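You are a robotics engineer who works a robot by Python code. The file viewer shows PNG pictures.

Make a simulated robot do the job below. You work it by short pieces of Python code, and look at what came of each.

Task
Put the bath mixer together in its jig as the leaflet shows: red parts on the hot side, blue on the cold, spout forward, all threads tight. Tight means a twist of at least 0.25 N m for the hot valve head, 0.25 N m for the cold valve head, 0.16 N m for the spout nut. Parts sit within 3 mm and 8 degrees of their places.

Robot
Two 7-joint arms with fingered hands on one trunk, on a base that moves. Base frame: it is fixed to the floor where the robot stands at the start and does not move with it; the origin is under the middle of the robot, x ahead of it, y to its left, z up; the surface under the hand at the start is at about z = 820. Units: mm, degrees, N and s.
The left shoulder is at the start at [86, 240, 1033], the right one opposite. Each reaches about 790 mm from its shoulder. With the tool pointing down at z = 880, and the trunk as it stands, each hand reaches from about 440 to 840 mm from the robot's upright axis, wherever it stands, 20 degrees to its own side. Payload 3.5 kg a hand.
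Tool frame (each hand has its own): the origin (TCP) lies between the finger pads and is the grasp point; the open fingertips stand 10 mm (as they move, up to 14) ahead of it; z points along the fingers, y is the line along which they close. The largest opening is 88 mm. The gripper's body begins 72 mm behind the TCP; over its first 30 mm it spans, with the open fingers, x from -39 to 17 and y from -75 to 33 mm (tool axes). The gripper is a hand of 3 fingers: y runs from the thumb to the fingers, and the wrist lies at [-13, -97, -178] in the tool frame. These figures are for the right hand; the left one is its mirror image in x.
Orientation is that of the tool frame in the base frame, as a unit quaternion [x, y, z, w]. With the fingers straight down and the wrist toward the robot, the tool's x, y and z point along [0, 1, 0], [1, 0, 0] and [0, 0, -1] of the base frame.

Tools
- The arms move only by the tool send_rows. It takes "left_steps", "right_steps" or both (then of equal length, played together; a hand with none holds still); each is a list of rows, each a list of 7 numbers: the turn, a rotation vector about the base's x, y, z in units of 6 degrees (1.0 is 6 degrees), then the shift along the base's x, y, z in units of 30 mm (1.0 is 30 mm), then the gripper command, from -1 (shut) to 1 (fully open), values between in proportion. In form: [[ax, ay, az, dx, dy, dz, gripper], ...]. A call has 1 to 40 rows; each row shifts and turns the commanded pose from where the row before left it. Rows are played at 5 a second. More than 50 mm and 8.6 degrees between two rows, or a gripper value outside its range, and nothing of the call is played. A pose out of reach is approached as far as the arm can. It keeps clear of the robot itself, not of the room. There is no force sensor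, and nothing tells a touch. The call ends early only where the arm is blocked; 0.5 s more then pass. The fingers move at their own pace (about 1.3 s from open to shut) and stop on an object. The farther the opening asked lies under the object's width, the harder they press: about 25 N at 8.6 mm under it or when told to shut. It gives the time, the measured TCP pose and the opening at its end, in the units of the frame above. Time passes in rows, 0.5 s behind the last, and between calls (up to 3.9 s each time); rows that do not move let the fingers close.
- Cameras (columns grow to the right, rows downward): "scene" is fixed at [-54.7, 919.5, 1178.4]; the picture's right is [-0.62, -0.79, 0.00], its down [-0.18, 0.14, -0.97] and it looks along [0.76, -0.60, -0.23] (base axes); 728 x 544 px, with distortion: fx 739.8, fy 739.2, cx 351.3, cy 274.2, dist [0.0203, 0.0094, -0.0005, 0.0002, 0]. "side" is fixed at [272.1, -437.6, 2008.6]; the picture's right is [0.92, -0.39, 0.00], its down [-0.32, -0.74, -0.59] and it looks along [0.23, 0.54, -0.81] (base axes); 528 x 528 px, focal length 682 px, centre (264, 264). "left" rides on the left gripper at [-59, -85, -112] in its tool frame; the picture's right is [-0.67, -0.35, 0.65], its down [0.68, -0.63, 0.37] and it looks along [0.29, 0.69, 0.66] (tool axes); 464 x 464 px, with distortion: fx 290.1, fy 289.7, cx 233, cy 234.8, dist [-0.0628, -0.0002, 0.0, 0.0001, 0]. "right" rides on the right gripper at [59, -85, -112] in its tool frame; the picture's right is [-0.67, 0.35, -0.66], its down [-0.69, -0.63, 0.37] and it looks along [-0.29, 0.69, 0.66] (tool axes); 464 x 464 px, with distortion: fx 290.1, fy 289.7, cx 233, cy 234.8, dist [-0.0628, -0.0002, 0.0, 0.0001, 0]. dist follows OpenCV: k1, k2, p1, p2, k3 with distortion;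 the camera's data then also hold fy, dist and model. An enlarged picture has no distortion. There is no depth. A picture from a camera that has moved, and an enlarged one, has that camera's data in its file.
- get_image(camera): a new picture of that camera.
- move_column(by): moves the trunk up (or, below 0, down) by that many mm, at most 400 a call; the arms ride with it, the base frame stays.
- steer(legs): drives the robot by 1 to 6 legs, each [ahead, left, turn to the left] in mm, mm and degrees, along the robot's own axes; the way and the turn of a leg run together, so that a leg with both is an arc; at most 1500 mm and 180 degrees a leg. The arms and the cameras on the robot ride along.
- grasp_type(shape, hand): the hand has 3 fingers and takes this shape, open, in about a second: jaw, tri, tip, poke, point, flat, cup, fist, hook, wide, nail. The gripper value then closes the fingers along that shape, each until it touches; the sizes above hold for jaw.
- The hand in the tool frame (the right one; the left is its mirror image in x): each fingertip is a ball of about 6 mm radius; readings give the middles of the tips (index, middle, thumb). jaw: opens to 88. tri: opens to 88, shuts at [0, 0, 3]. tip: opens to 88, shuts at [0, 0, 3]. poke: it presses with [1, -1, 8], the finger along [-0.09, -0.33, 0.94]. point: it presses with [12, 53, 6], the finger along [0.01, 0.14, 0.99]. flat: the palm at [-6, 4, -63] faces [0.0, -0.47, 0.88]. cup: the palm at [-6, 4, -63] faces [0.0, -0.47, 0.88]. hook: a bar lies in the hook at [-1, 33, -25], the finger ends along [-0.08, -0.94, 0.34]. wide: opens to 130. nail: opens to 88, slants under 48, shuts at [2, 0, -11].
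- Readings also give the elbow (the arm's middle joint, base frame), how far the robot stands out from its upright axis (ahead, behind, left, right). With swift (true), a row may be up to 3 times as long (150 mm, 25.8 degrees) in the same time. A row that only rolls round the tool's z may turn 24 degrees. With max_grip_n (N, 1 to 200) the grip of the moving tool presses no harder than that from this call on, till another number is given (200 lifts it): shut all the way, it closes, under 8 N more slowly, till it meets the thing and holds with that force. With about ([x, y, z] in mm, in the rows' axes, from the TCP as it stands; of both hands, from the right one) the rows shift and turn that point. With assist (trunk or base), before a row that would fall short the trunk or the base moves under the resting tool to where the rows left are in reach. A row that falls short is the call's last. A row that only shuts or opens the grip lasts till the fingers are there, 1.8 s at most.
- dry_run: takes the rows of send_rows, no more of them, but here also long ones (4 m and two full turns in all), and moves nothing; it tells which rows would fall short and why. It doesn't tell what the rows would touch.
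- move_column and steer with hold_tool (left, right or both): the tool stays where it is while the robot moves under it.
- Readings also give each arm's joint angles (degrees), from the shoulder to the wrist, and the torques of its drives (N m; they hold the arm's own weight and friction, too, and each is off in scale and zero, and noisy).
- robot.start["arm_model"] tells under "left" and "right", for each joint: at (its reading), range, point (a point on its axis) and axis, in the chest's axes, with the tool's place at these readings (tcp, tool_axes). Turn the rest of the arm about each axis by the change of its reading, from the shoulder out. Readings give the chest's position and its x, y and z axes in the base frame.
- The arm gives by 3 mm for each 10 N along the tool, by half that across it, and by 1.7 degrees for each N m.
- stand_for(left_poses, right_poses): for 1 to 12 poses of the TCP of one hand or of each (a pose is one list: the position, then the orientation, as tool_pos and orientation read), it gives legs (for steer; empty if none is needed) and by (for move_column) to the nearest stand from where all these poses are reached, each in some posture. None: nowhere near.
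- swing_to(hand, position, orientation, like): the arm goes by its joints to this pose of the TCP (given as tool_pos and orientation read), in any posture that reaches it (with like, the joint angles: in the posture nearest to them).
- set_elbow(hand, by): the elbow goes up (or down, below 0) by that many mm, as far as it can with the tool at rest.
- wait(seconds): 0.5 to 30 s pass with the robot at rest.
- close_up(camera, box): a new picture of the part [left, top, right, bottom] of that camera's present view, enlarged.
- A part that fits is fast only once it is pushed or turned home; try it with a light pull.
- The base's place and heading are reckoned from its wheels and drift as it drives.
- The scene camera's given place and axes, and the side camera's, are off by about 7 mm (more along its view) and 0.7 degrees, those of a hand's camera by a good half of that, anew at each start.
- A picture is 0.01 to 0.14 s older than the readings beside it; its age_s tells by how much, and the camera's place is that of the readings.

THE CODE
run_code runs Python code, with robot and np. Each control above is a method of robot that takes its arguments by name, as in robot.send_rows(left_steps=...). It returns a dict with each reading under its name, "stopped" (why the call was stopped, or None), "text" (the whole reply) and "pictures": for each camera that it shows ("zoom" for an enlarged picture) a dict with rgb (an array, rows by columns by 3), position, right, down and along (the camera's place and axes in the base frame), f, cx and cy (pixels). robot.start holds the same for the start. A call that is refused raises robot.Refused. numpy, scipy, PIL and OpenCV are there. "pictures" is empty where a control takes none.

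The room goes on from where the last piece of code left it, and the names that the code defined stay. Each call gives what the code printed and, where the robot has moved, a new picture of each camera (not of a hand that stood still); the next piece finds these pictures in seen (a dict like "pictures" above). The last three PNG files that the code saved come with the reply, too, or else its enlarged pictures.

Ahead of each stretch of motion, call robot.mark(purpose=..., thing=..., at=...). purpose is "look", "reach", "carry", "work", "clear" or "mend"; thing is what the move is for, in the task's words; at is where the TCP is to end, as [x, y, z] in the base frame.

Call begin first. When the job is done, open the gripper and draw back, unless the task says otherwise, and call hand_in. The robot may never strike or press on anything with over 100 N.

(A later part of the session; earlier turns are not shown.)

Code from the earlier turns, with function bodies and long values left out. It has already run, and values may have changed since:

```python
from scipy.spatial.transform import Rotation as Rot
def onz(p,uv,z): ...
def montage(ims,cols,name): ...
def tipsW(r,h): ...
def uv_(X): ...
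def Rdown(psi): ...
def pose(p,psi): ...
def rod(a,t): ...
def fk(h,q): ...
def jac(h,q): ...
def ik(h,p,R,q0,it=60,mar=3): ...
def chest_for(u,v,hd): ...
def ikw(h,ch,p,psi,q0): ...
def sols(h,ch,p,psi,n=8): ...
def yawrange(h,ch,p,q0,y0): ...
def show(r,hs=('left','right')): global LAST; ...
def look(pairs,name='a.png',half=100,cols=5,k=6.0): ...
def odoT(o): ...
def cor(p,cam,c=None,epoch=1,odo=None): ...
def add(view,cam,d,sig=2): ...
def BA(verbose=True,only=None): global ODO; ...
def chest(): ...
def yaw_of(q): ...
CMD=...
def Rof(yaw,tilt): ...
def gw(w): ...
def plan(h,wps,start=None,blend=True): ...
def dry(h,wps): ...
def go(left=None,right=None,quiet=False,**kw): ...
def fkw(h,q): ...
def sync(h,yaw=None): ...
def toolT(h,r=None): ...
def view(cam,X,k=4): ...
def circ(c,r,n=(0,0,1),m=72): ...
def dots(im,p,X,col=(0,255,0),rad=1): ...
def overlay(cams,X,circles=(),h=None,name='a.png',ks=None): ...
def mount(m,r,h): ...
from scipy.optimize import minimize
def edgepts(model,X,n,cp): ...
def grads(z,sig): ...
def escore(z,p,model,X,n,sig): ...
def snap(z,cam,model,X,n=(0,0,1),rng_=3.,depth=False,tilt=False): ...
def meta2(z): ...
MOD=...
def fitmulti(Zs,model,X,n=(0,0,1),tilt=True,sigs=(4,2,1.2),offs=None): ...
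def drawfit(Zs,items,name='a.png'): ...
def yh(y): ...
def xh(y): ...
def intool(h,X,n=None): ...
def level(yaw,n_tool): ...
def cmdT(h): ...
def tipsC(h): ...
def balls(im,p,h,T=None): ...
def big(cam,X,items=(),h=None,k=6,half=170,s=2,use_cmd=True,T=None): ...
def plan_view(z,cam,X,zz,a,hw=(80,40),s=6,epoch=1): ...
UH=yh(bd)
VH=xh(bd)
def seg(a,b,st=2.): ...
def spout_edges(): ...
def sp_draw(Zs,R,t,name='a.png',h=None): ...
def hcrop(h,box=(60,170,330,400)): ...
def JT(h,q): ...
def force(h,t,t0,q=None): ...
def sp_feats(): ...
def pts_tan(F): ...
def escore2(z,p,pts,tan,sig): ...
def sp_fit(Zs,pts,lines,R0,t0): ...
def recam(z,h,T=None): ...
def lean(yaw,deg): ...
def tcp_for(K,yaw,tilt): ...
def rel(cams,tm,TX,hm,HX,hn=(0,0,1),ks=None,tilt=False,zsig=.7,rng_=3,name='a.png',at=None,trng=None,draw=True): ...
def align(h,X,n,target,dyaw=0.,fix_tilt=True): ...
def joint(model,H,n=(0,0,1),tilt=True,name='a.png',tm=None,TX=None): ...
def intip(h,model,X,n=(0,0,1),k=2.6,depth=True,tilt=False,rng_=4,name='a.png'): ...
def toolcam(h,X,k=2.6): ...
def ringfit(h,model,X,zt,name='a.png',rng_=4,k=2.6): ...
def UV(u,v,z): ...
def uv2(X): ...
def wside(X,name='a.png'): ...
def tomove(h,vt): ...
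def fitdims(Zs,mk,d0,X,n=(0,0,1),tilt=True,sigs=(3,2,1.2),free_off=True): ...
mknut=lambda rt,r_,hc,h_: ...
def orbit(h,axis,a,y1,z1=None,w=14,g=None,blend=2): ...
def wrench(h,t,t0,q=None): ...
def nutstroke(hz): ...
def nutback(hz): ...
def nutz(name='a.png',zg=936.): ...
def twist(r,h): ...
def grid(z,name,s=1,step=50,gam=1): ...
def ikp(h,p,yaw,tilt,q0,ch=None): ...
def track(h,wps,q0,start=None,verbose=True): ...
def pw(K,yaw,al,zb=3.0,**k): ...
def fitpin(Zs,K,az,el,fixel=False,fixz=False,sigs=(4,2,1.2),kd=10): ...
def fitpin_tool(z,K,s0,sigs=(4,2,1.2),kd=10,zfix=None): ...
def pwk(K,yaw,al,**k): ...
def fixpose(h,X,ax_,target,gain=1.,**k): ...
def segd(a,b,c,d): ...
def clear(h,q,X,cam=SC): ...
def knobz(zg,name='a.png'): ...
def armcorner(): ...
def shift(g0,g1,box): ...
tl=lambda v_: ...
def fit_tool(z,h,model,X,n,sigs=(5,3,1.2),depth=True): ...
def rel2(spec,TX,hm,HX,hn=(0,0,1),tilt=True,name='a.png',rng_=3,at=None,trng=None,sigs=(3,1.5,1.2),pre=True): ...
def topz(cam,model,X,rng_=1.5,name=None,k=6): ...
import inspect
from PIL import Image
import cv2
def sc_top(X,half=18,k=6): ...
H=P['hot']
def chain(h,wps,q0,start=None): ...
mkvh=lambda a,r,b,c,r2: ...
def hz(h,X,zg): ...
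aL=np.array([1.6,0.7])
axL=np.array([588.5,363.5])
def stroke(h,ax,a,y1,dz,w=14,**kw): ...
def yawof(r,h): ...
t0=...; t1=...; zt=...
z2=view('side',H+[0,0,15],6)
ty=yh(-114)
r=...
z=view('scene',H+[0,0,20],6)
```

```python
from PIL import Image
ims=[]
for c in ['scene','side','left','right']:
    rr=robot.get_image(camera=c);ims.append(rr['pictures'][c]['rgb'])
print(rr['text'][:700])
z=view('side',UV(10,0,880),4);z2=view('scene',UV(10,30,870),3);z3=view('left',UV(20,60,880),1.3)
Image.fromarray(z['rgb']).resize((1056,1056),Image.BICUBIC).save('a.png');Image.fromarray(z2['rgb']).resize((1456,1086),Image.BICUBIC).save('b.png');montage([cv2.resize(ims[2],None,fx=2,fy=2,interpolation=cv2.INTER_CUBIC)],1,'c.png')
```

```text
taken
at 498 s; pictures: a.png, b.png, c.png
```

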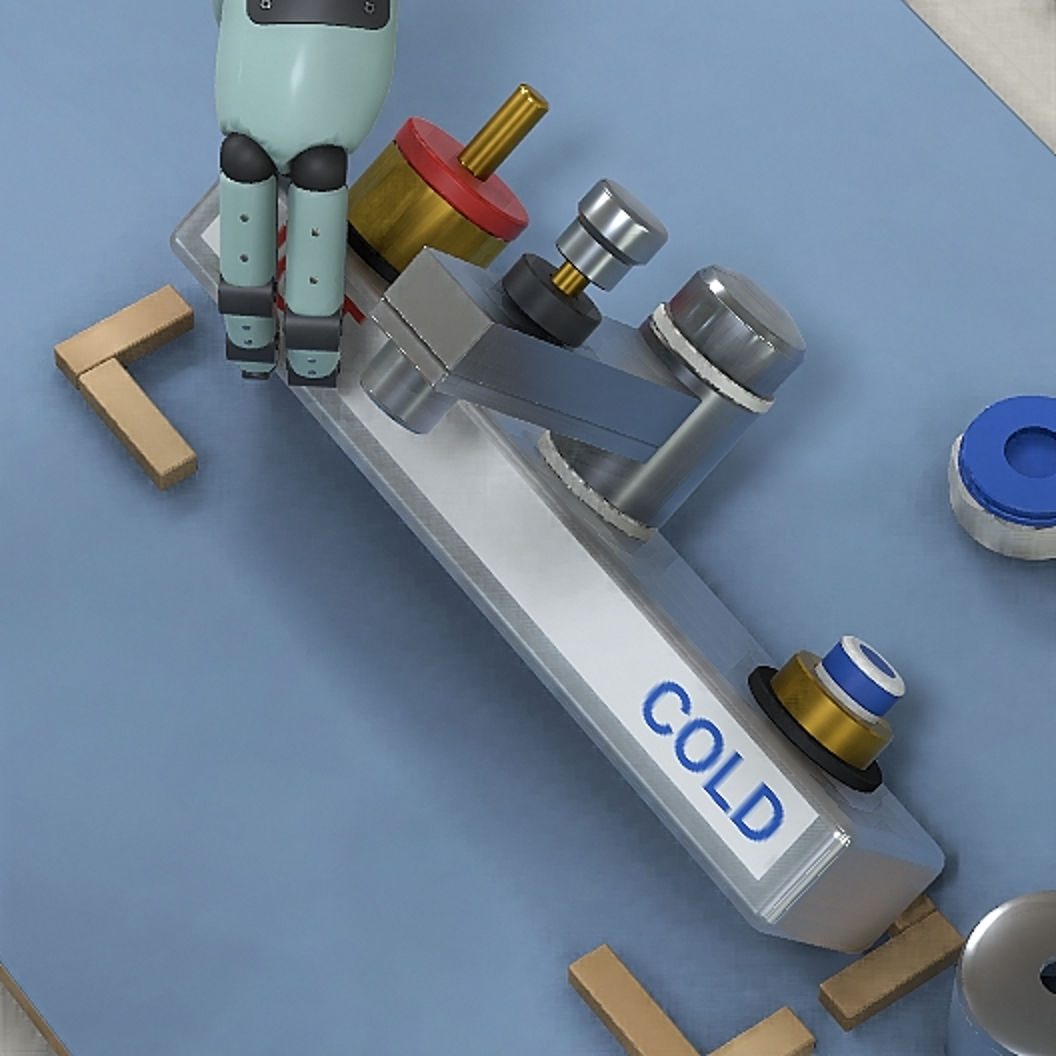

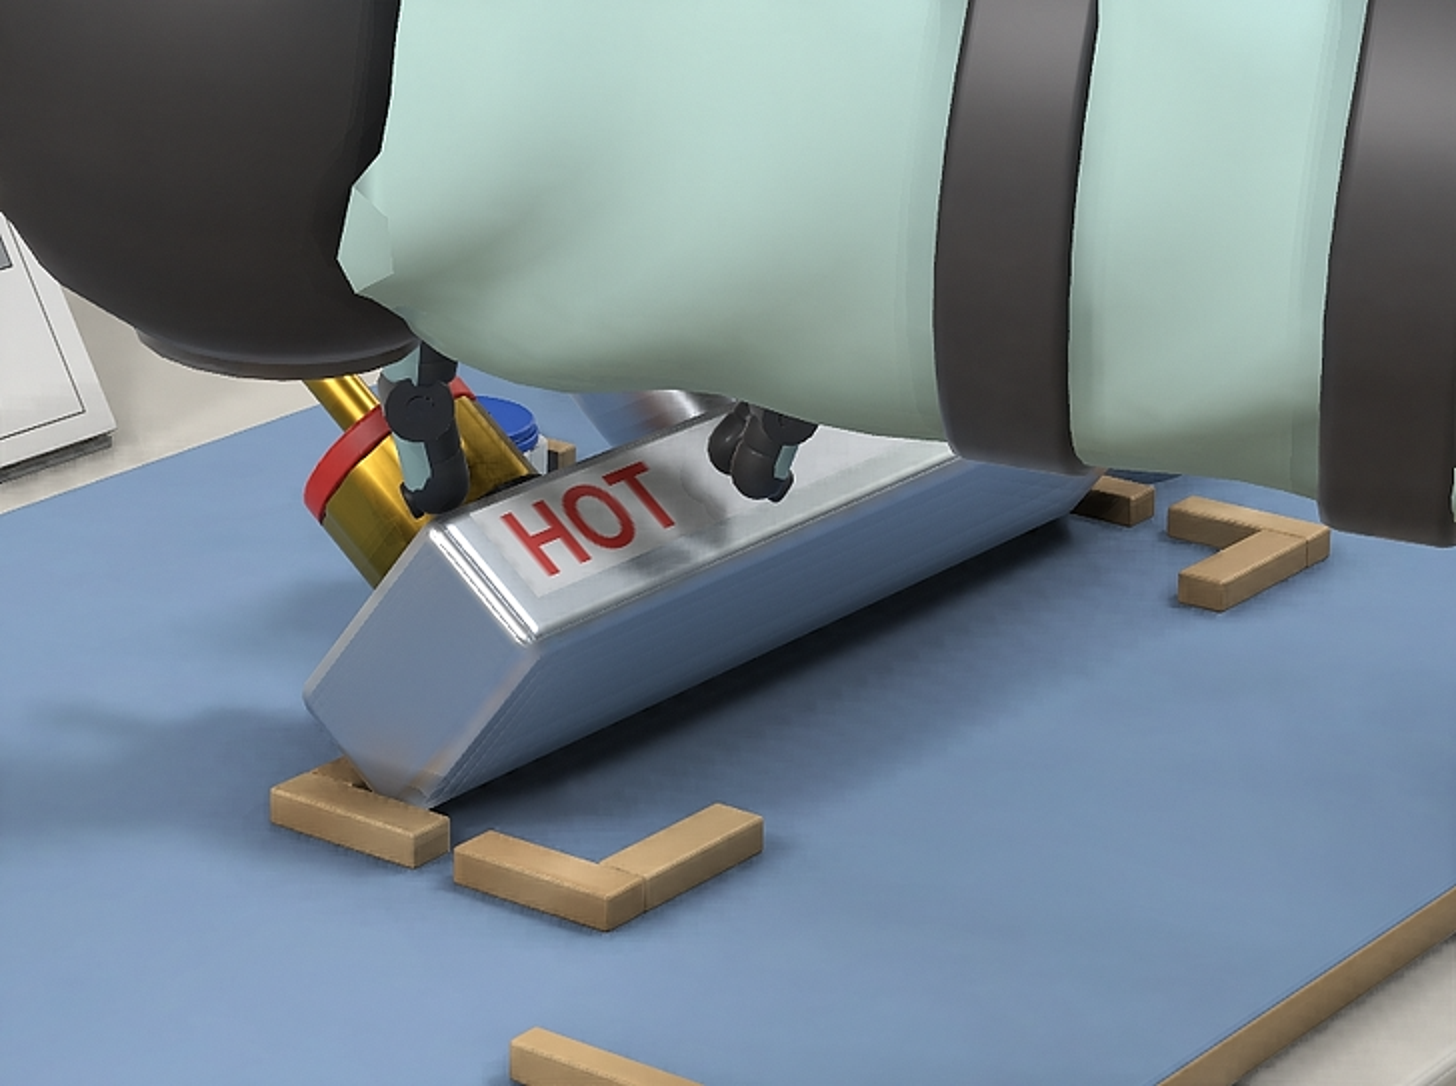

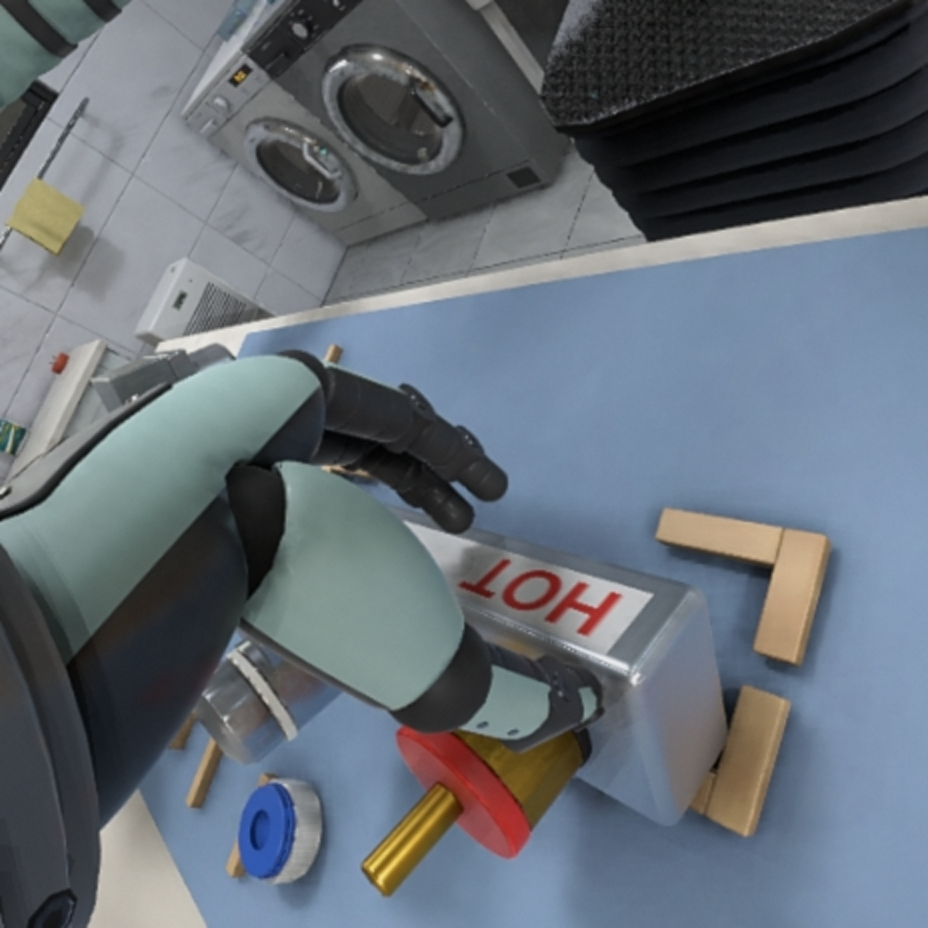

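```python
B0=np.c_[np.r_[UH[:2],0],np.r_[VH[:2],0],[0,0,1.]];O0=UV(0,0,833.6)
def mixT(x):
    # x: du,dv,dz,theta(back tilt about v),yaw,roll
    R=Rot.from_euler('z',x[4],degrees=True).as_matrix()@Rot.from_euler('x',x[5],degrees=True).as_matrix()@Rot.from_euler('y',x[3],degrees=True).as_matrix()
    pv=np.array([28.,0,0]);return O0+B0@(pv+np.array(x[:3])-R@pv),B0@R
def mixP(x,L): o,R=mixT(x);return o+np.array(L,float)@R.T
parts=[('vh',(0,90,94.2)),('cartt',(0,-90,61)),('knob',(-80.2,0,108.4)),('hubm',(0,0,79)),('bosst',(0,-90,50))]
MOD['hubm']=[('s',-3,-37,19),('c',-39.8,19,'near'),('c',-43.3,19,'near'),('c',0,19,'near'),('c',3.4,19,'near'),('s',5,15,17.3)]
def seg(a,b,n=30): return np.linspace(a,b,n)
def boxe(u0,u1,v0,v1,z0,z1):
    E=[]
    for u in(u0,u1):
        for z in(z0,z1):E.append(seg((u,v0,z),(u,v1,z)))
    for v in(v0,v1):
        for z in(z0,z1):E.append(seg((u0,v,z),(u1,v,z),14))
        for u in(u0,u1):E.append(seg((u,v,z0),(u,v,z1),10))
    return np.vstack(E)
def drawmix(Zs,x,name='a.png',sc=1.6):
    ims=[]
    for c,z in Zs.items():
        pc=cor(meta2(z),c.rstrip('0123456789'));im=z['rgb'].copy();o,R=mixT(x)
        for m,L in parts: dots(im,pc,edgepts(MOD[m],mixP(x,L),R[:,2],pc['position'])[0][::2],rad=.6)
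        dots(im,pc,mixP(x,boxe(-28,28,-128,128,0,35.7)),(255,0,255),.6);dots(im,pc,mixP(x,boxe(-112,-18,-12,12,53,73.4)),(255,255,0),.6)
        ims.append(cv2.resize(im,None,fx=sc,fy=sc,interpolation=cv2.INTER_CUBIC))
    montage(ims,len(ims),name)
def fitmix(Zs,x0,use,sigs=(5,3,1.5),fr=(0,1,2,3,4,5)):
    ps={c:cor(meta2(z),c.rstrip('0123456789')) for c,z in Zs.items()};x0=np.array(x0,float);fr=list(fr)
    def un(y): x=x0.copy();x[fr]+=y;return x
    def cost(y):
        x=un(y);o,R=mixT(x);return -sum(escore(Zs[c],ps[c],MOD[m],mixP(x,L),R[:,2],s) for c in Zs for m,L in parts if m in use[c])
    y=np.zeros(len(fr))
    for s in sigs: y=minimize(cost,y,method='Nelder-Mead',options=dict(initial_simplex=np.vstack([y,y+np.eye(len(y))*s*.4]),xatol=.02,fatol=1e-5,maxfev=2500)).x
    return un(y)
Zm={'side':view('side',UV(30,0,890),4),'scene':view('scene',UV(20,60,870),3.5),'left':recam(view('left',UV(30,70,880),1.3),'left')}
drawmix(Zm,[-8,0,0,50,0,0],sc=1.1)
```

```text
at 498 s; pictures: none, as the robot has not moved
```

```python
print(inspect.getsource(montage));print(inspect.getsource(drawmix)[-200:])
drawmix(Zm,[-8,0,0,50,0,0],name='m1.png',sc=1.1)
import os;print(os.getcwd(),os.path.getmtime('m1.png'))
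```

```text
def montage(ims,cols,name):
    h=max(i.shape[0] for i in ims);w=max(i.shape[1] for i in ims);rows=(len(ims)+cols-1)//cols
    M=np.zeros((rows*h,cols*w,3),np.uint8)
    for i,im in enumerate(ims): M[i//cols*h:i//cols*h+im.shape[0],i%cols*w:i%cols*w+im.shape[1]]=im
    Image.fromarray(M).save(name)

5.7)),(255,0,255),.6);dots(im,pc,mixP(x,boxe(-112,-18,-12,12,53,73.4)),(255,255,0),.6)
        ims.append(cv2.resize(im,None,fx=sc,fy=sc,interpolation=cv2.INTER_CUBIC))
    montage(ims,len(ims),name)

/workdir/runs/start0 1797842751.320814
at 498 s; pictures: none, as the robot has not moved
```

View /workdir/runs/start0/m1.png

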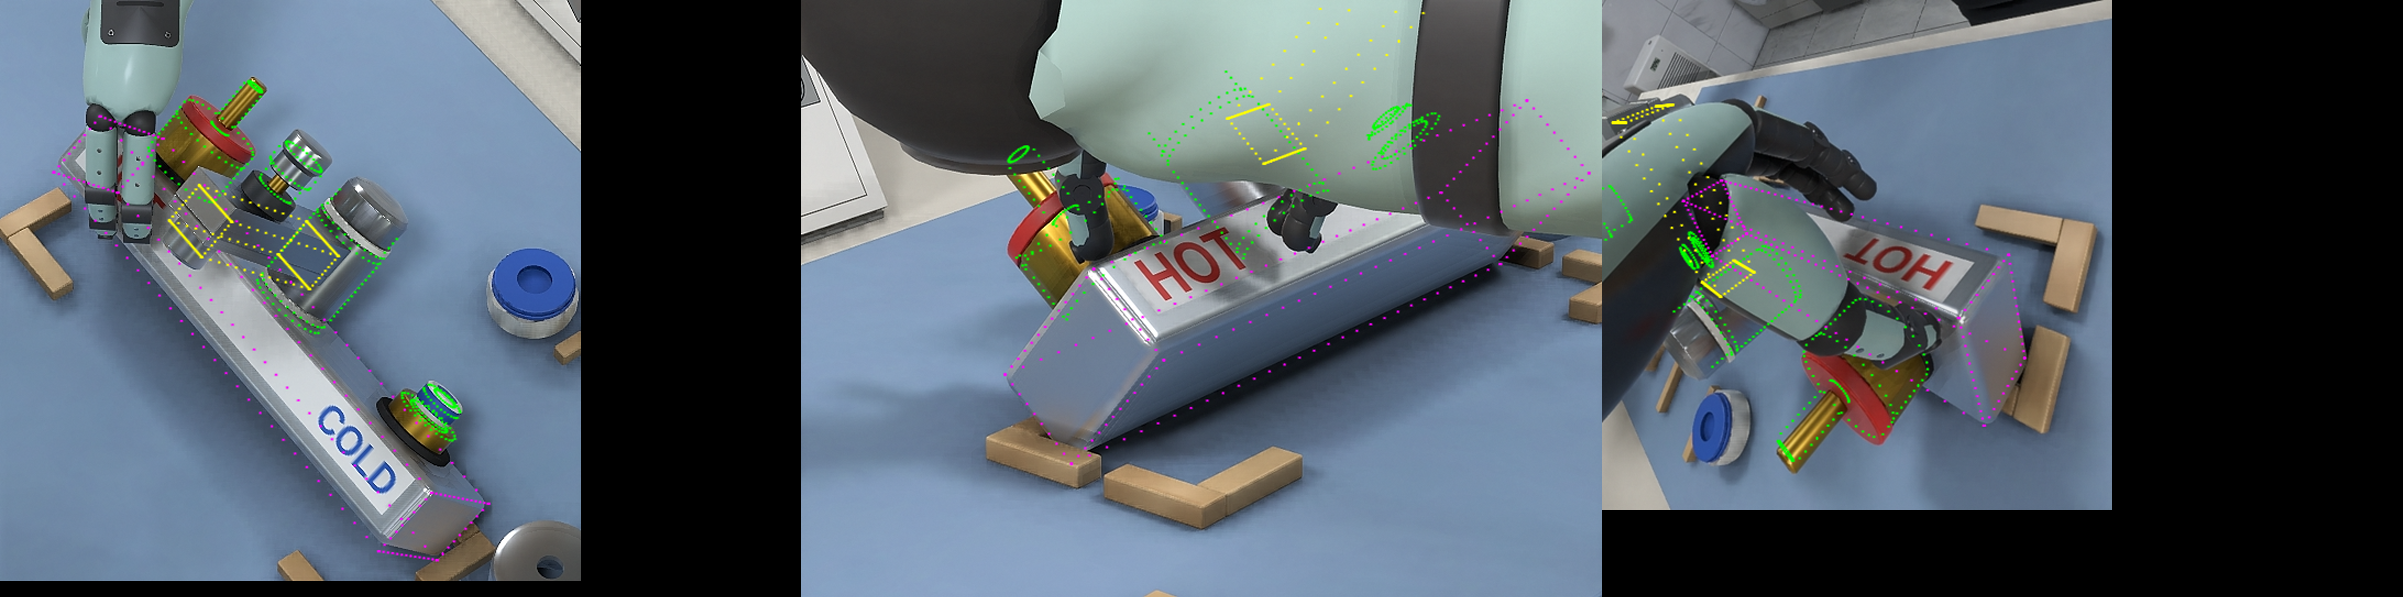

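```python
xm=fitmix(Zm,[-8,0,0,53,0,0],{'side':['vh','cartt','knob','hubm','bosst'],'scene':['vh'],'left':['vh']})
print(xm.round(2))
drawmix({k:Zm[k] for k in('side',)},xm,name='a.png',sc=2);drawmix({k:Zm[k] for k in('scene','left')},xm,name='b.png',sc=1.3)
```

```text
[-9.25  0.45  2.43 53.37 -0.35 -0.29]
at 498 s; pictures: a.png, b.png
```

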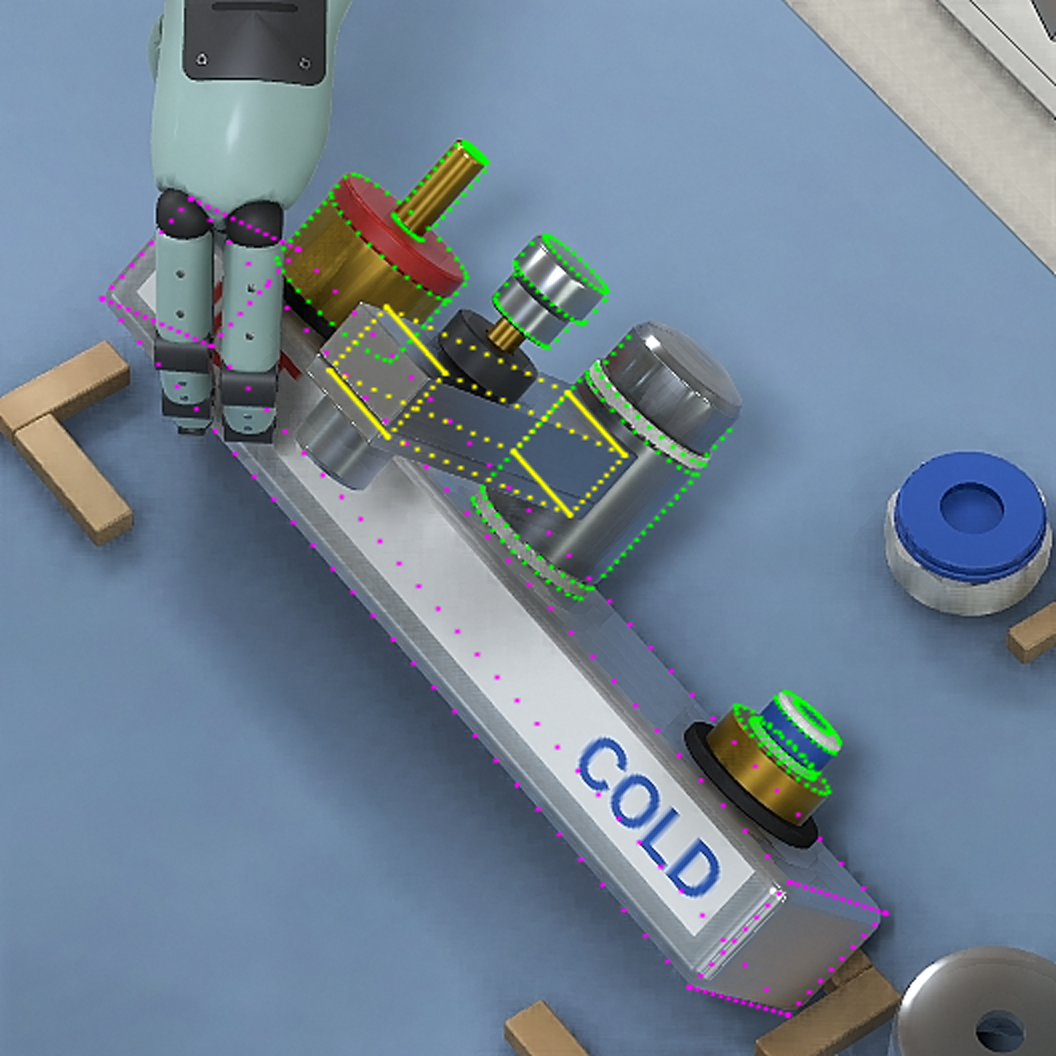

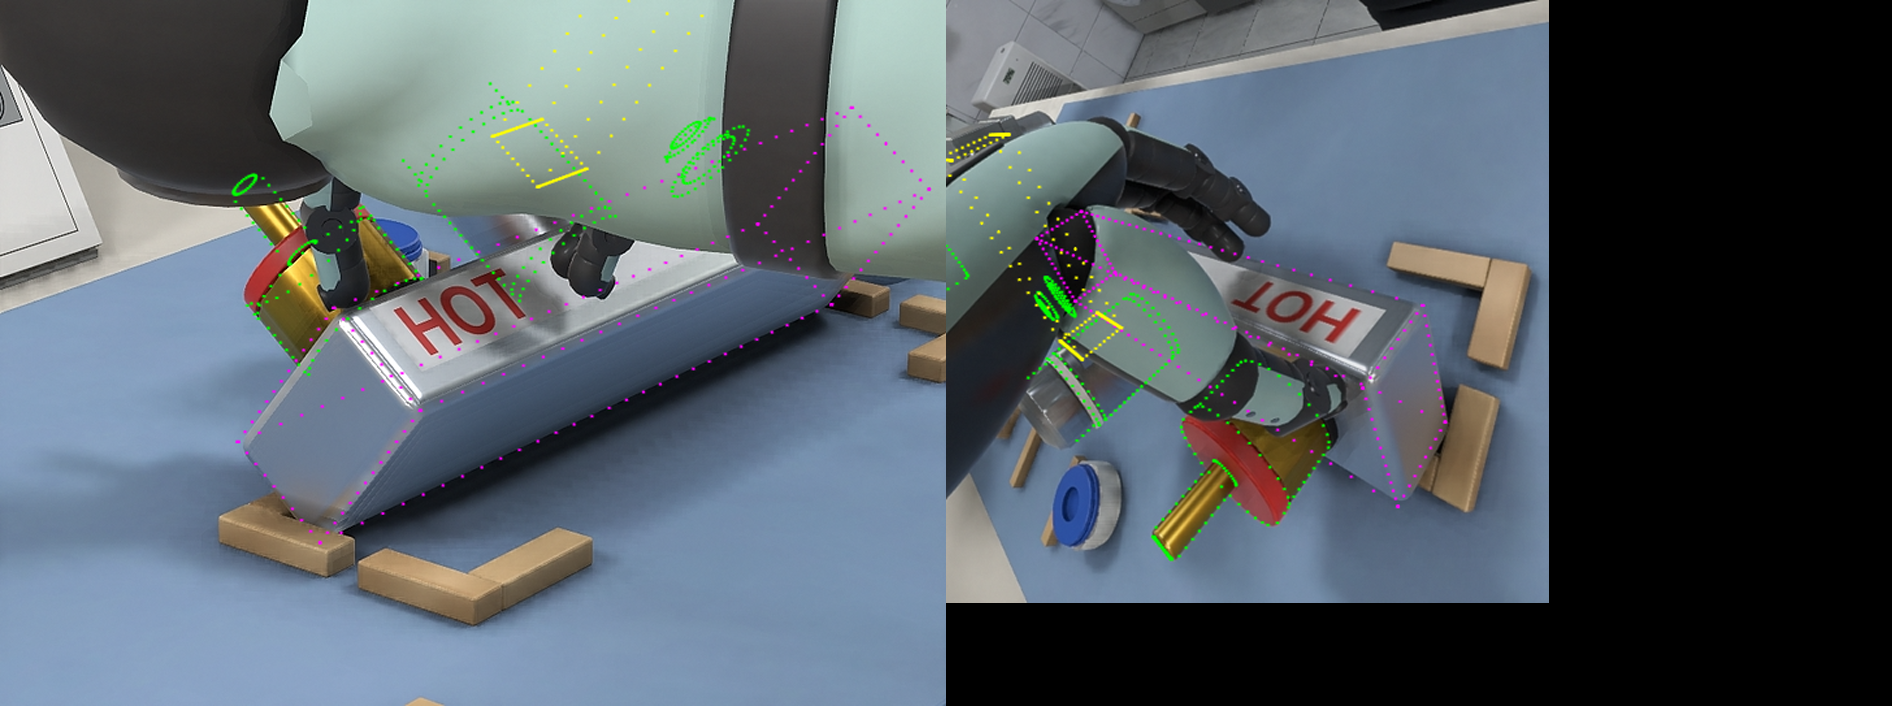

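```python
UH3=np.r_[UH[:2],0];VH3=np.r_[VH[:2],0]
robot.mark(purpose='mend',thing='bath mixer',at=[589,365,916])
r=go(left=[dict(d=UH3*2+[0,0,2.6],n=2,hold=1)],quiet=True)
print(force('left',r['left_joint torques'],t0).round(1))
Zm2={'side':view('side',UV(30,0,890),4),'scene':view('scene',UV(20,60,870),3.5),'left':recam(view('left',UV(30,70,880),1.3),'left')}
xm2=fitmix(Zm2,xm,{'side':['vh','cartt','knob','hubm','bosst'],'scene':['vh'],'left':['vh']},sigs=(3,1.5));print(xm2.round(2))
Image.fromarray(np.hstack([Zm['scene']['rgb'],Zm2['scene']['rgb']])).save('a.png')
print(np.abs(Zm['side']['rgb'][100:,220:].astype(float)-Zm2['side']['rgb'][100:,220:]).mean())
```

```text
left cmd [589.28 365.21 915.7 ] -114.0 err [ 3.62  2.09 -6.3 ]
[ 0.4 -0.1 -0.2]
[-8.39  0.98  2.07 52.93 -0.47 -0.1 ]
1.6020122789982603
at 499 s; pictures: scene, side, a.png
```

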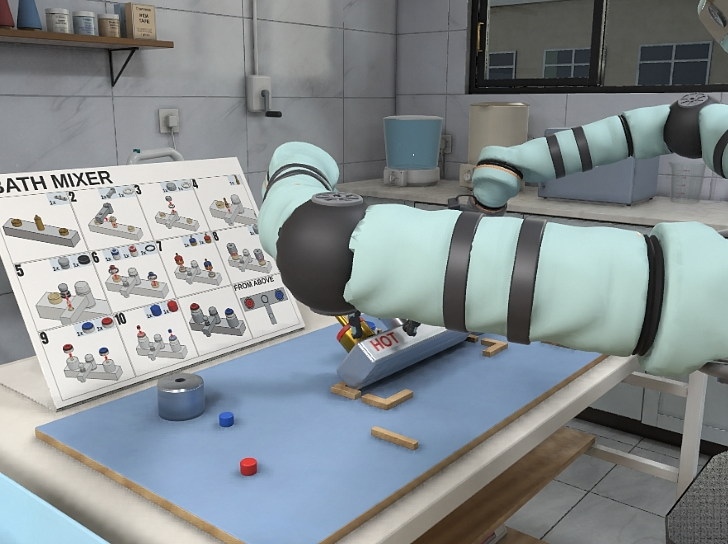

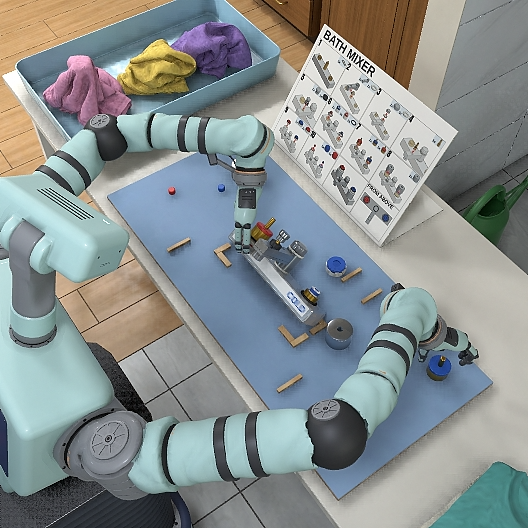

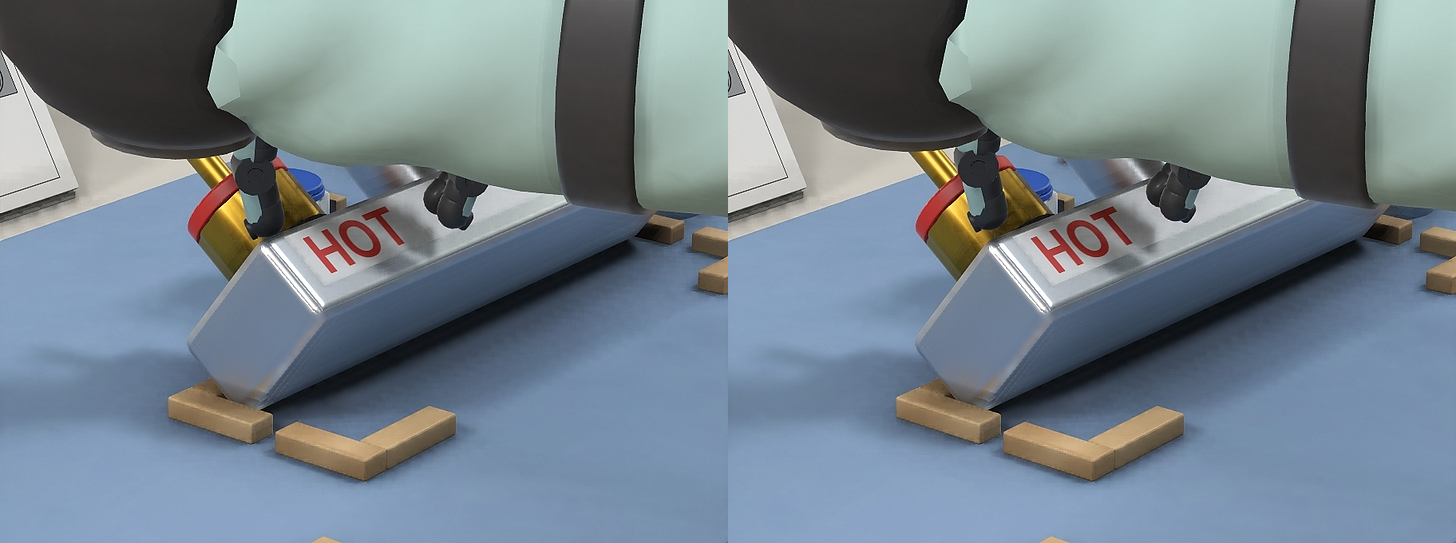

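```python
Zj={'scene':view('scene',UV(-5,125,840),6),'side':view('side',UV(-10,115,840),6),'side2':view('side',UV(0,-115,840),6)}
def jig(hh=8,cl=1.5,t=11,L=38,w=28):
    E=[]
    for su in(-1,1):
        for sv in(-1,1):
            a,b=sorted([su*(28+cl),su*(28+cl+t)]);c,d=sorted([sv*(128+cl),sv*(128+cl-L)]);E.append(boxe(a,b,c,d,0,hh))
            a,b=sorted([su*(28+cl+t),su*(28+cl+t-w)]);c,d=sorted([sv*(128+cl),sv*(128+cl+t)]);E.append(boxe(a,b,c,d,0,hh))
    return np.vstack(E)
ims=[]
for c,z in Zj.items():
    pc=cor(meta2(z),c.rstrip('0123456789'));im=z['rgb'].copy();dots(im,pc,mixP([0]*6,jig(8,1.5,11,36,35)),(255,0,255),.5);ims.append(im)
Image.fromarray(ims[0]).resize((1456,1086),Image.BICUBIC).save('a.png');montage([cv2.resize(i,None,fx=1.7,fy=1.7,interpolation=cv2.INTER_CUBIC) for i in ims[1:]],2,'b.png')
qL=r['left_joint angles'];yv=12.09-90
def hubpose(x,zl=71.,rel=0.):
    return dict(p=mixP(x,(0,0,zl)),yaw=yv,tilt=VH3*(x[3]-rel))
for rel in(0,15,25):
    print('rel',rel)
    track('left',[dict(p=CMD['left']['p']+[0,0,60]),dict(hubpose(xm,130,rel)),hubpose(xm,71,rel),hubpose([-9,0,0,25,0,0],71,rel),hubpose([0,0,0,0,0,0],71,rel)],qL)
print([ (j['range']) for j in robot.start['arm_model']['left']['joints']] if 'joints' in robot.start['arm_model']['left'] else robot.start['arm_model']['left'].keys())
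```

```text
rel 0
False False [  91.   39.  -33.   72.  161. -140.  -12.] elbow [ 407.  558. 1016.] wrist [ 637.  451. 1152.]
False False [ 106.   12.  -32.    5.  157. -161.   29.] elbow [ 446.  405. 1050.] wrist [ 732.  421. 1032.]
False False [ 102.    9.  -16.    5.  155. -161.   27.] elbow [ 445.  403. 1035.] wrist [730. 410. 998.]
False True [  88.    6.    5.   50.  130. -161.   32.] elbow [432. 417. 956.] wrist [ 697.  394. 1066.]
True True [  73.    1.    2.   87.  119. -161.   30.] elbow [399. 409. 882.] wrist [ 602.  373. 1083.]
rel 15
False False [  91.   39.  -33.   72.  161. -140.  -12.] elbow [ 407.  558. 1016.] wrist [ 637.  451. 1152.]
False False [ 105.   12.   45.    8.   64. -131.   -6.] elbow [ 444.  440. 1055.] wrist [ 731.  460. 1050.]
False False [ 106.   11.   45.    5.   66. -133.   -7.] elbow [ 445.  433. 1054.] wrist [ 732.  438. 1034.]
False True [  81.    3.    6.   69.  121. -161.   29.] elbow [419. 410. 920.] wrist [ 655.  384. 1083.]
True True [  68.   -7.    6.  100.  102. -161.   17.] elbow [377. 374. 855.] wrist [ 556.  363. 1080.]
rel 25
False False [  91.   39.  -33.   72.  161. -140.  -12.] elbow [ 407.  558. 1016.] wrist [ 637.  451. 1152.]
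False False [ 109.   13.   41.    5.   62. -126.  -15.] elbow [ 444.  437. 1074.] wrist [ 731.  447. 1071.]
False False [ 107.    5.   53.   11.   60. -139.   -8.] elbow [ 446.  408. 1050.] wrist [ 733.  404. 1052.]
True True [ 143.  -20.  142.   80.  -37. -115.  -77.] elbow [ 378.  239. 1136.] wrist [ 625.  378. 1088.]
False False [ 147.  -20.  144.   93.  -30. -113. -102.] elbow [ 370.  233. 1148.] wrist [ 584.  413. 1082.]
dict_keys(['at', 'range', 'point', 'axis', 'slides', 'tcp', 'tool_axes'])
at 499 s; pictures: a.png, b.png
```

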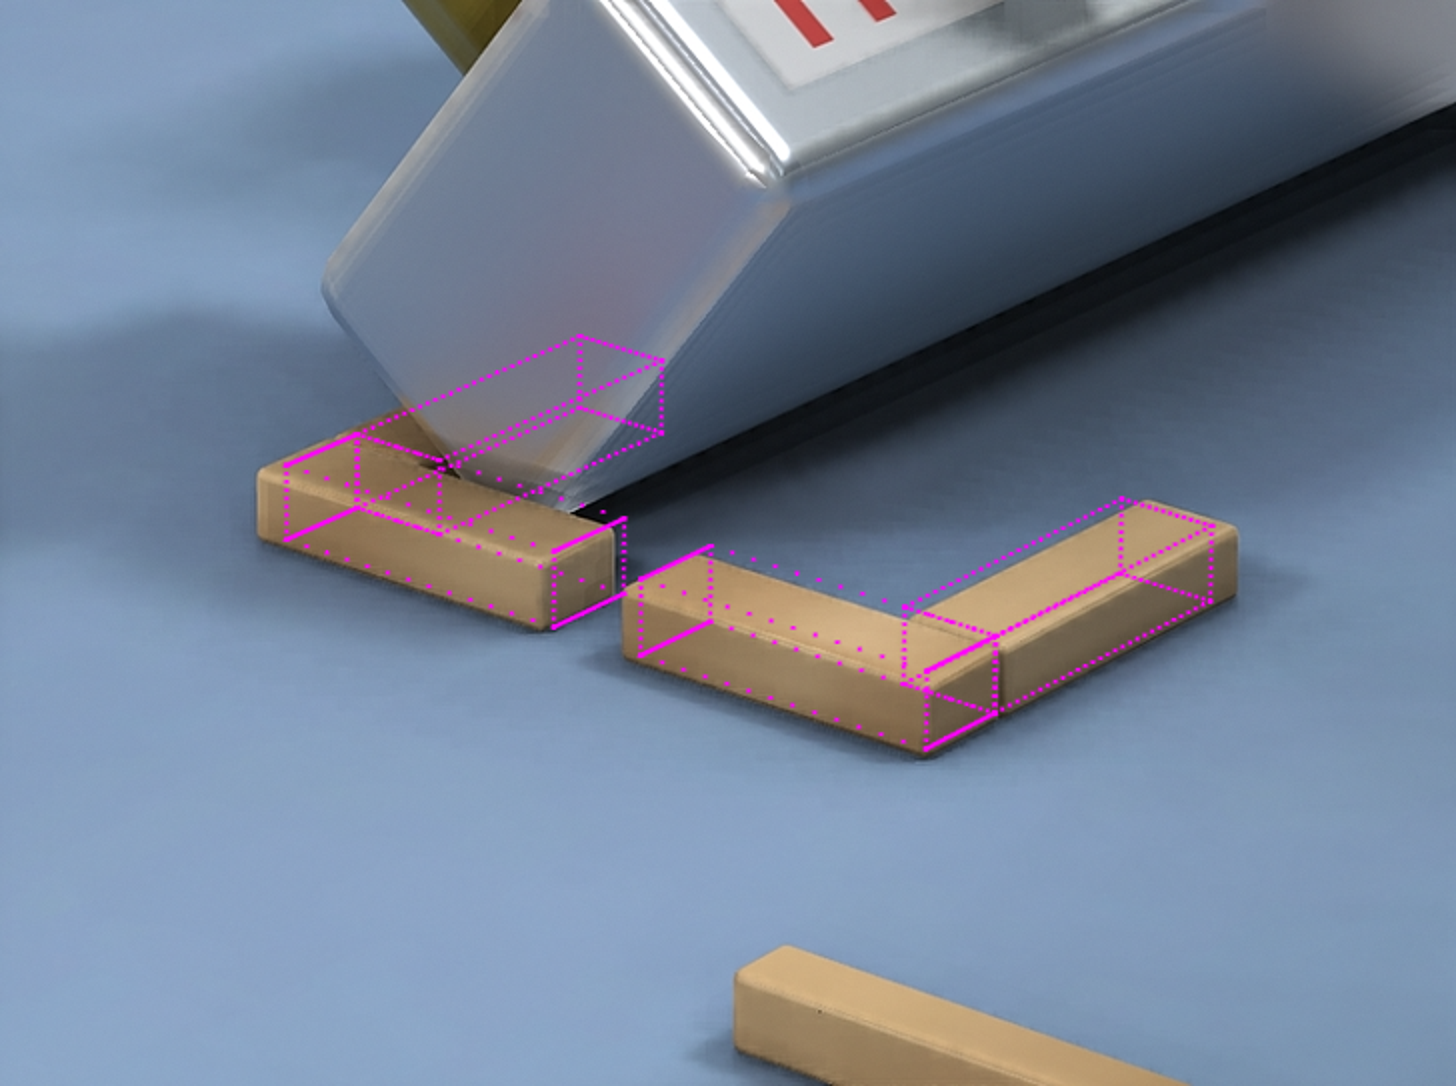

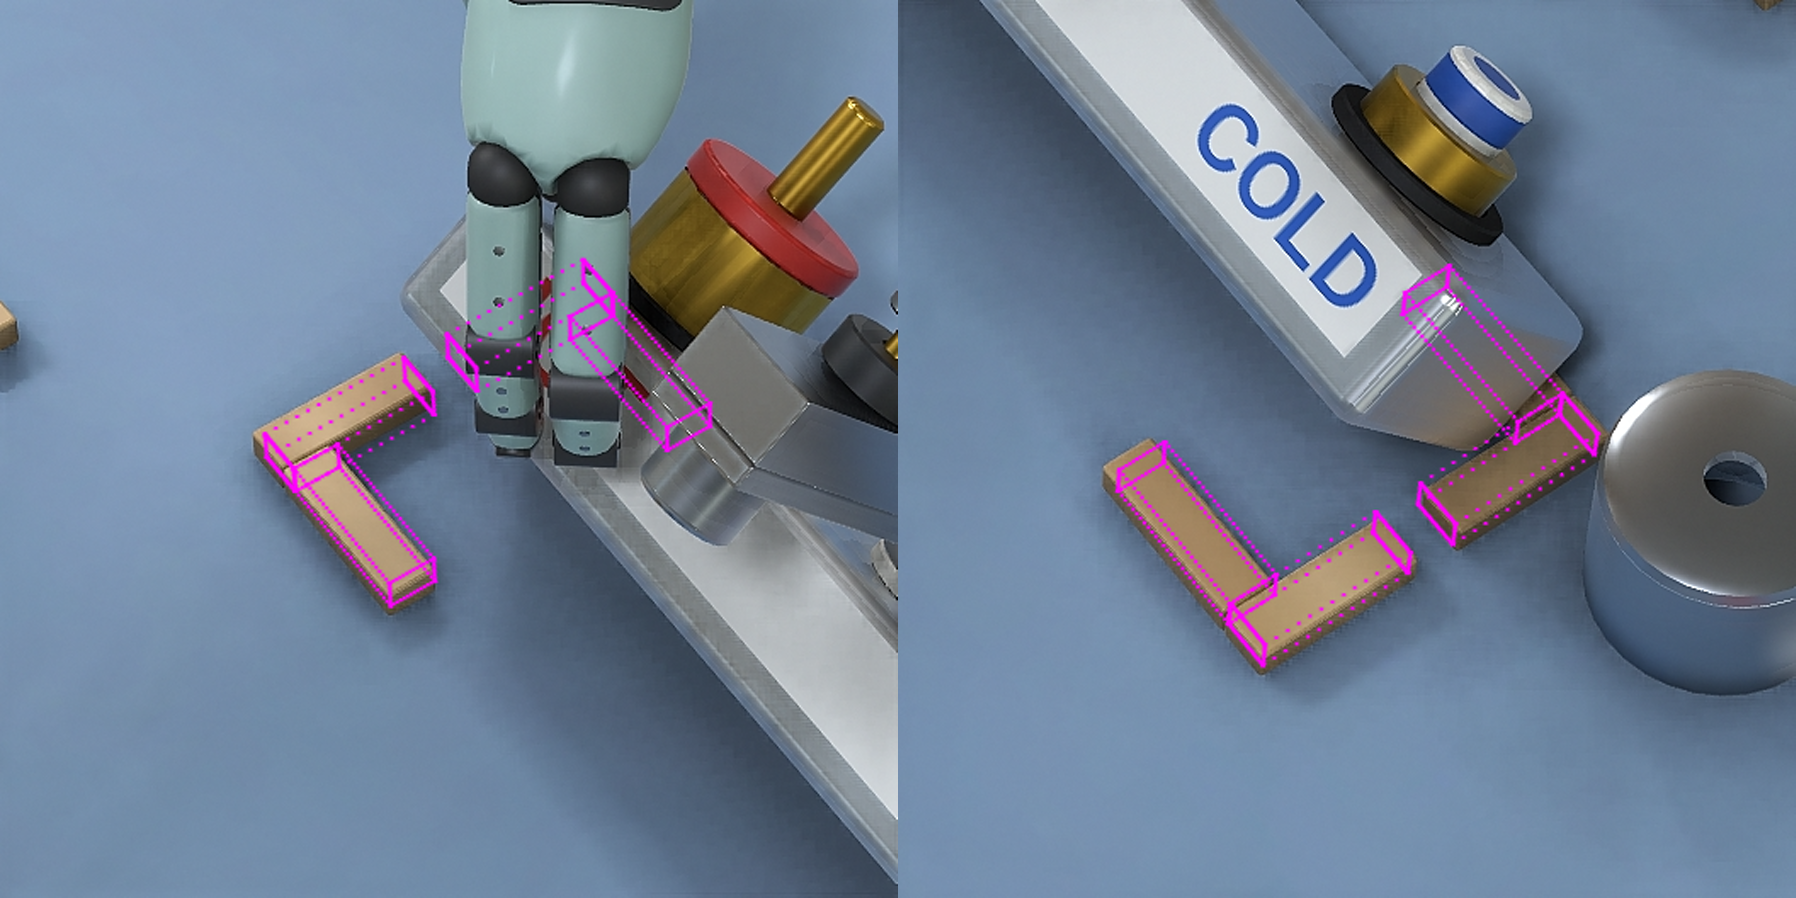

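```python
print(robot.start['arm_model']['left']['range'])
def dryl(h,wps):
    rows,e=plan(h,wps);print(len(rows),robot.dry_run(**{h+'_steps':rows})['text'].split('\n')[0][:330])
for rel in(25,35,45,53):
    print('rel',rel)
    g=hubpose(xm,68,rel);zt_=Rof(g['yaw'],g['tilt']).apply([0,0,1])
    wps=[dict(p=CMD['left']['p']+[0,8,30],yaw=-105),dict(p=CMD['left']['p']+[10,0,75],yaw=-85),dict(g,p=g['p']-zt_*85),g,hubpose([-9,0,0,25,0,0],68,rel),hubpose([0,0,5,0,0,0],68,rel)]
    dryl('left',wps);track('left',wps,qL)
```

```text
[[-66.0, 170.0], [-23.0, 147.0], [-147.0, 147.0], [2.0, 144.0], [-164.0, 164.0], [-164.0, 164.0], [-172.0, 172.0]]
rel 25
20 left hand would fall short: row 8, 9 (row 8: joint 5 at its end (1 is at the shoulder); short by 10.0 mm and 2.0 degrees; another posture of the arm reaches the last pose; with assist the robot looks for a place from which the rows are in reach)
True True [ 101.   54.  -64.   78.  160. -104.  -36.] elbow [ 379.  600. 1075.] wrist [ 627.  463. 1123.]
True True [106.  58. -65.  83. 153. -92. -20.] elbow [ 365.  610. 1103.] wrist [ 603.  463. 1168.]
False False [ 108.   22.  -52.   25.  160. -129.    1.] elbow [ 443.  445. 1071.] wrist [ 725.  412. 1116.]
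False False [ 105.   16.  -56.   16.  161. -124.  -11.] elbow [ 446.  418. 1045.] wrist [ 733.  403. 1050.]
True True [ 94.  41. -56.  81. 127. -85.  -9.] elbow [ 408.  558. 1025.] wrist [ 624.  378. 1085.]
True True [ 88.  49. -55. 108.  94. -71.  -0.] elbow [ 381.  597. 1013.] wrist [ 527.  357. 1073.]
rel 35
19 left hand would fall short: row 8 (row 8: the arm is stretched; short by 14.0 mm and 2.0 degrees; another posture of the arm reaches the last pose; with assist the robot looks for a place from which the rows are in reach)
True True [ 101.   54.  -64.   78.  160. -104.  -36.] elbow [ 379.  600. 1075.] wrist [ 627.  463. 1123.]
True True [106.  58. -65.  83. 153. -92. -20.] elbow [ 365.  610. 1103.] wrist [ 603.  463. 1168.]
False False [ 112.   23.  -59.   25.  160. -119.  -11.] elbow [ 442.  442. 1088.] wrist [ 721.  403. 1141.]
False False [ 110.   11.  -61.    5.  161. -122.  -22.] elbow [ 445.  388. 1059.] wrist [ 732.  395. 1062.]
False False [ 114.    9.  -72.    5.  161. -114.  -37.] elbow [ 442.  369. 1073.] wrist [ 728.  359. 1094.]
False False [ 117.    7.  -82.    5.  161. -105.  -50.] elbow [ 439.  354. 1078.] wrist [ 723.  329. 1108.]
rel 45
19 every row is in reach
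True True [ 101.   54.  -64.   78.  160. -104.  -36.] elbow [ 379.  600. 1075.] wrist [ 627.  463. 1123.]
True True [106.  58. -65.  83. 153. -92. -20.] elbow [ 365.  610. 1103.] wrist [ 603.  463. 1168.]
True True [113.  33. -70.  47. 157. -99. -17.] elbow [ 430.  492. 1103.] wrist [ 694.  393. 1157.]
True True [104.  36. -71.  59. 148. -86. -22.] elbow [ 426.  520. 1058.] wrist [ 682.  391. 1073.]
True True [103.  52. -74.  99. 108. -56. -11.] elbow [ 386.  591. 1080.] wrist [ 563.  365. 1078.]
True True [ 98.  56. -74. 121.  61. -56.  15.] elbow [ 370.  613. 1060.] wrist [ 475.  346. 1041.]
rel 53
19 every row is in reach
True True [ 101.   54.  -64.   78.  160. -104.  -36.] elbow [ 379.  600. 1075.] wrist [ 627.  463. 1123.]
True True [106.  58. -65.  83. 153. -92. -20.] elbow [ 365.  610. 1103.] wrist [ 603.  463. 1168.]
True True [111.  41. -68.  64. 146. -87. -17.] elbow [ 416.  530. 1104.] wrist [ 658.  386. 1162.]
True True [102.  40. -70.  69. 138. -78. -22.] elbow [ 417.  541. 1058.] wrist [ 658.  386. 1077.]
True True [102.  54. -73. 105.  94. -53.  -5.] elbow [ 380.  599. 1074.] wrist [ 540.  360. 1070.]
True True [ 92.  55. -71. 125.  49. -60.  18.] elbow [ 368.  615. 1035.] wrist [ 458.  342. 1024.]
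at 499 s; pictures: scene, side
```

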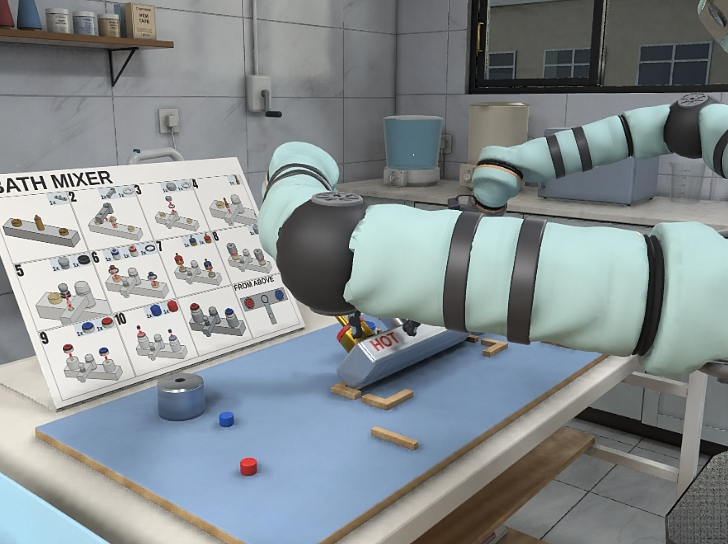

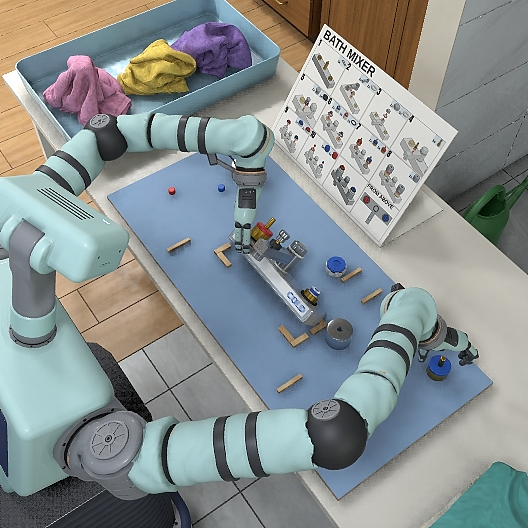

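```python
xm=(xm+xm2)/2;EL2=np.array([3.3,0.8,-5.8]);REL=35.
g=hubpose(xm,69,REL);print(uv2(g['p']))
W=[dict(p=UV(12,97,940)-EL2,yaw=-106,via=True,g=gw(56)),dict(p=UV(62,88,962)-EL2,yaw=-88,via=True,g=gw(60)),dict(p=UV(77,50,960)-EL2,yaw=yv,tilt=VH3*6,via=True),dict(p=UV(76,1,955)-EL2,tilt=VH3*11,v=26)]
dryl('left',W+[dict(g,p=g['p']-EL2),hubpose([-9,0,0,25,0,0],69,REL),hubpose([0,0,5,0,0,0],69,REL)]);track('left',W+[dict(g,p=g['p']-EL2)],r['left_joint angles'])
```

```text
[ 57.6   0.7 899.6]
18 every row is in reach
True True [ 101.   52.  -64.   75.  161. -106.  -37.] elbow [ 385.  592. 1074.] wrist [ 637.  462. 1124.]
True True [105.  49. -66.  65. 155. -99. -29.] elbow [ 396.  574. 1088.] wrist [ 658.  471. 1146.]
True True [108.  42. -69.  55. 154. -96. -21.] elbow [ 415.  538. 1092.] wrist [ 681.  441. 1141.]
True True [ 111.   31.  -70.   42.  158. -101.  -19.] elbow [ 435.  483. 1090.] wrist [ 705.  396. 1133.]
True True [ 105.   30.  -71.   44.  160. -100.  -18.] elbow [ 436.  488. 1056.] wrist [ 708.  396. 1070.]
at 499 s; pictures: scene, side
```

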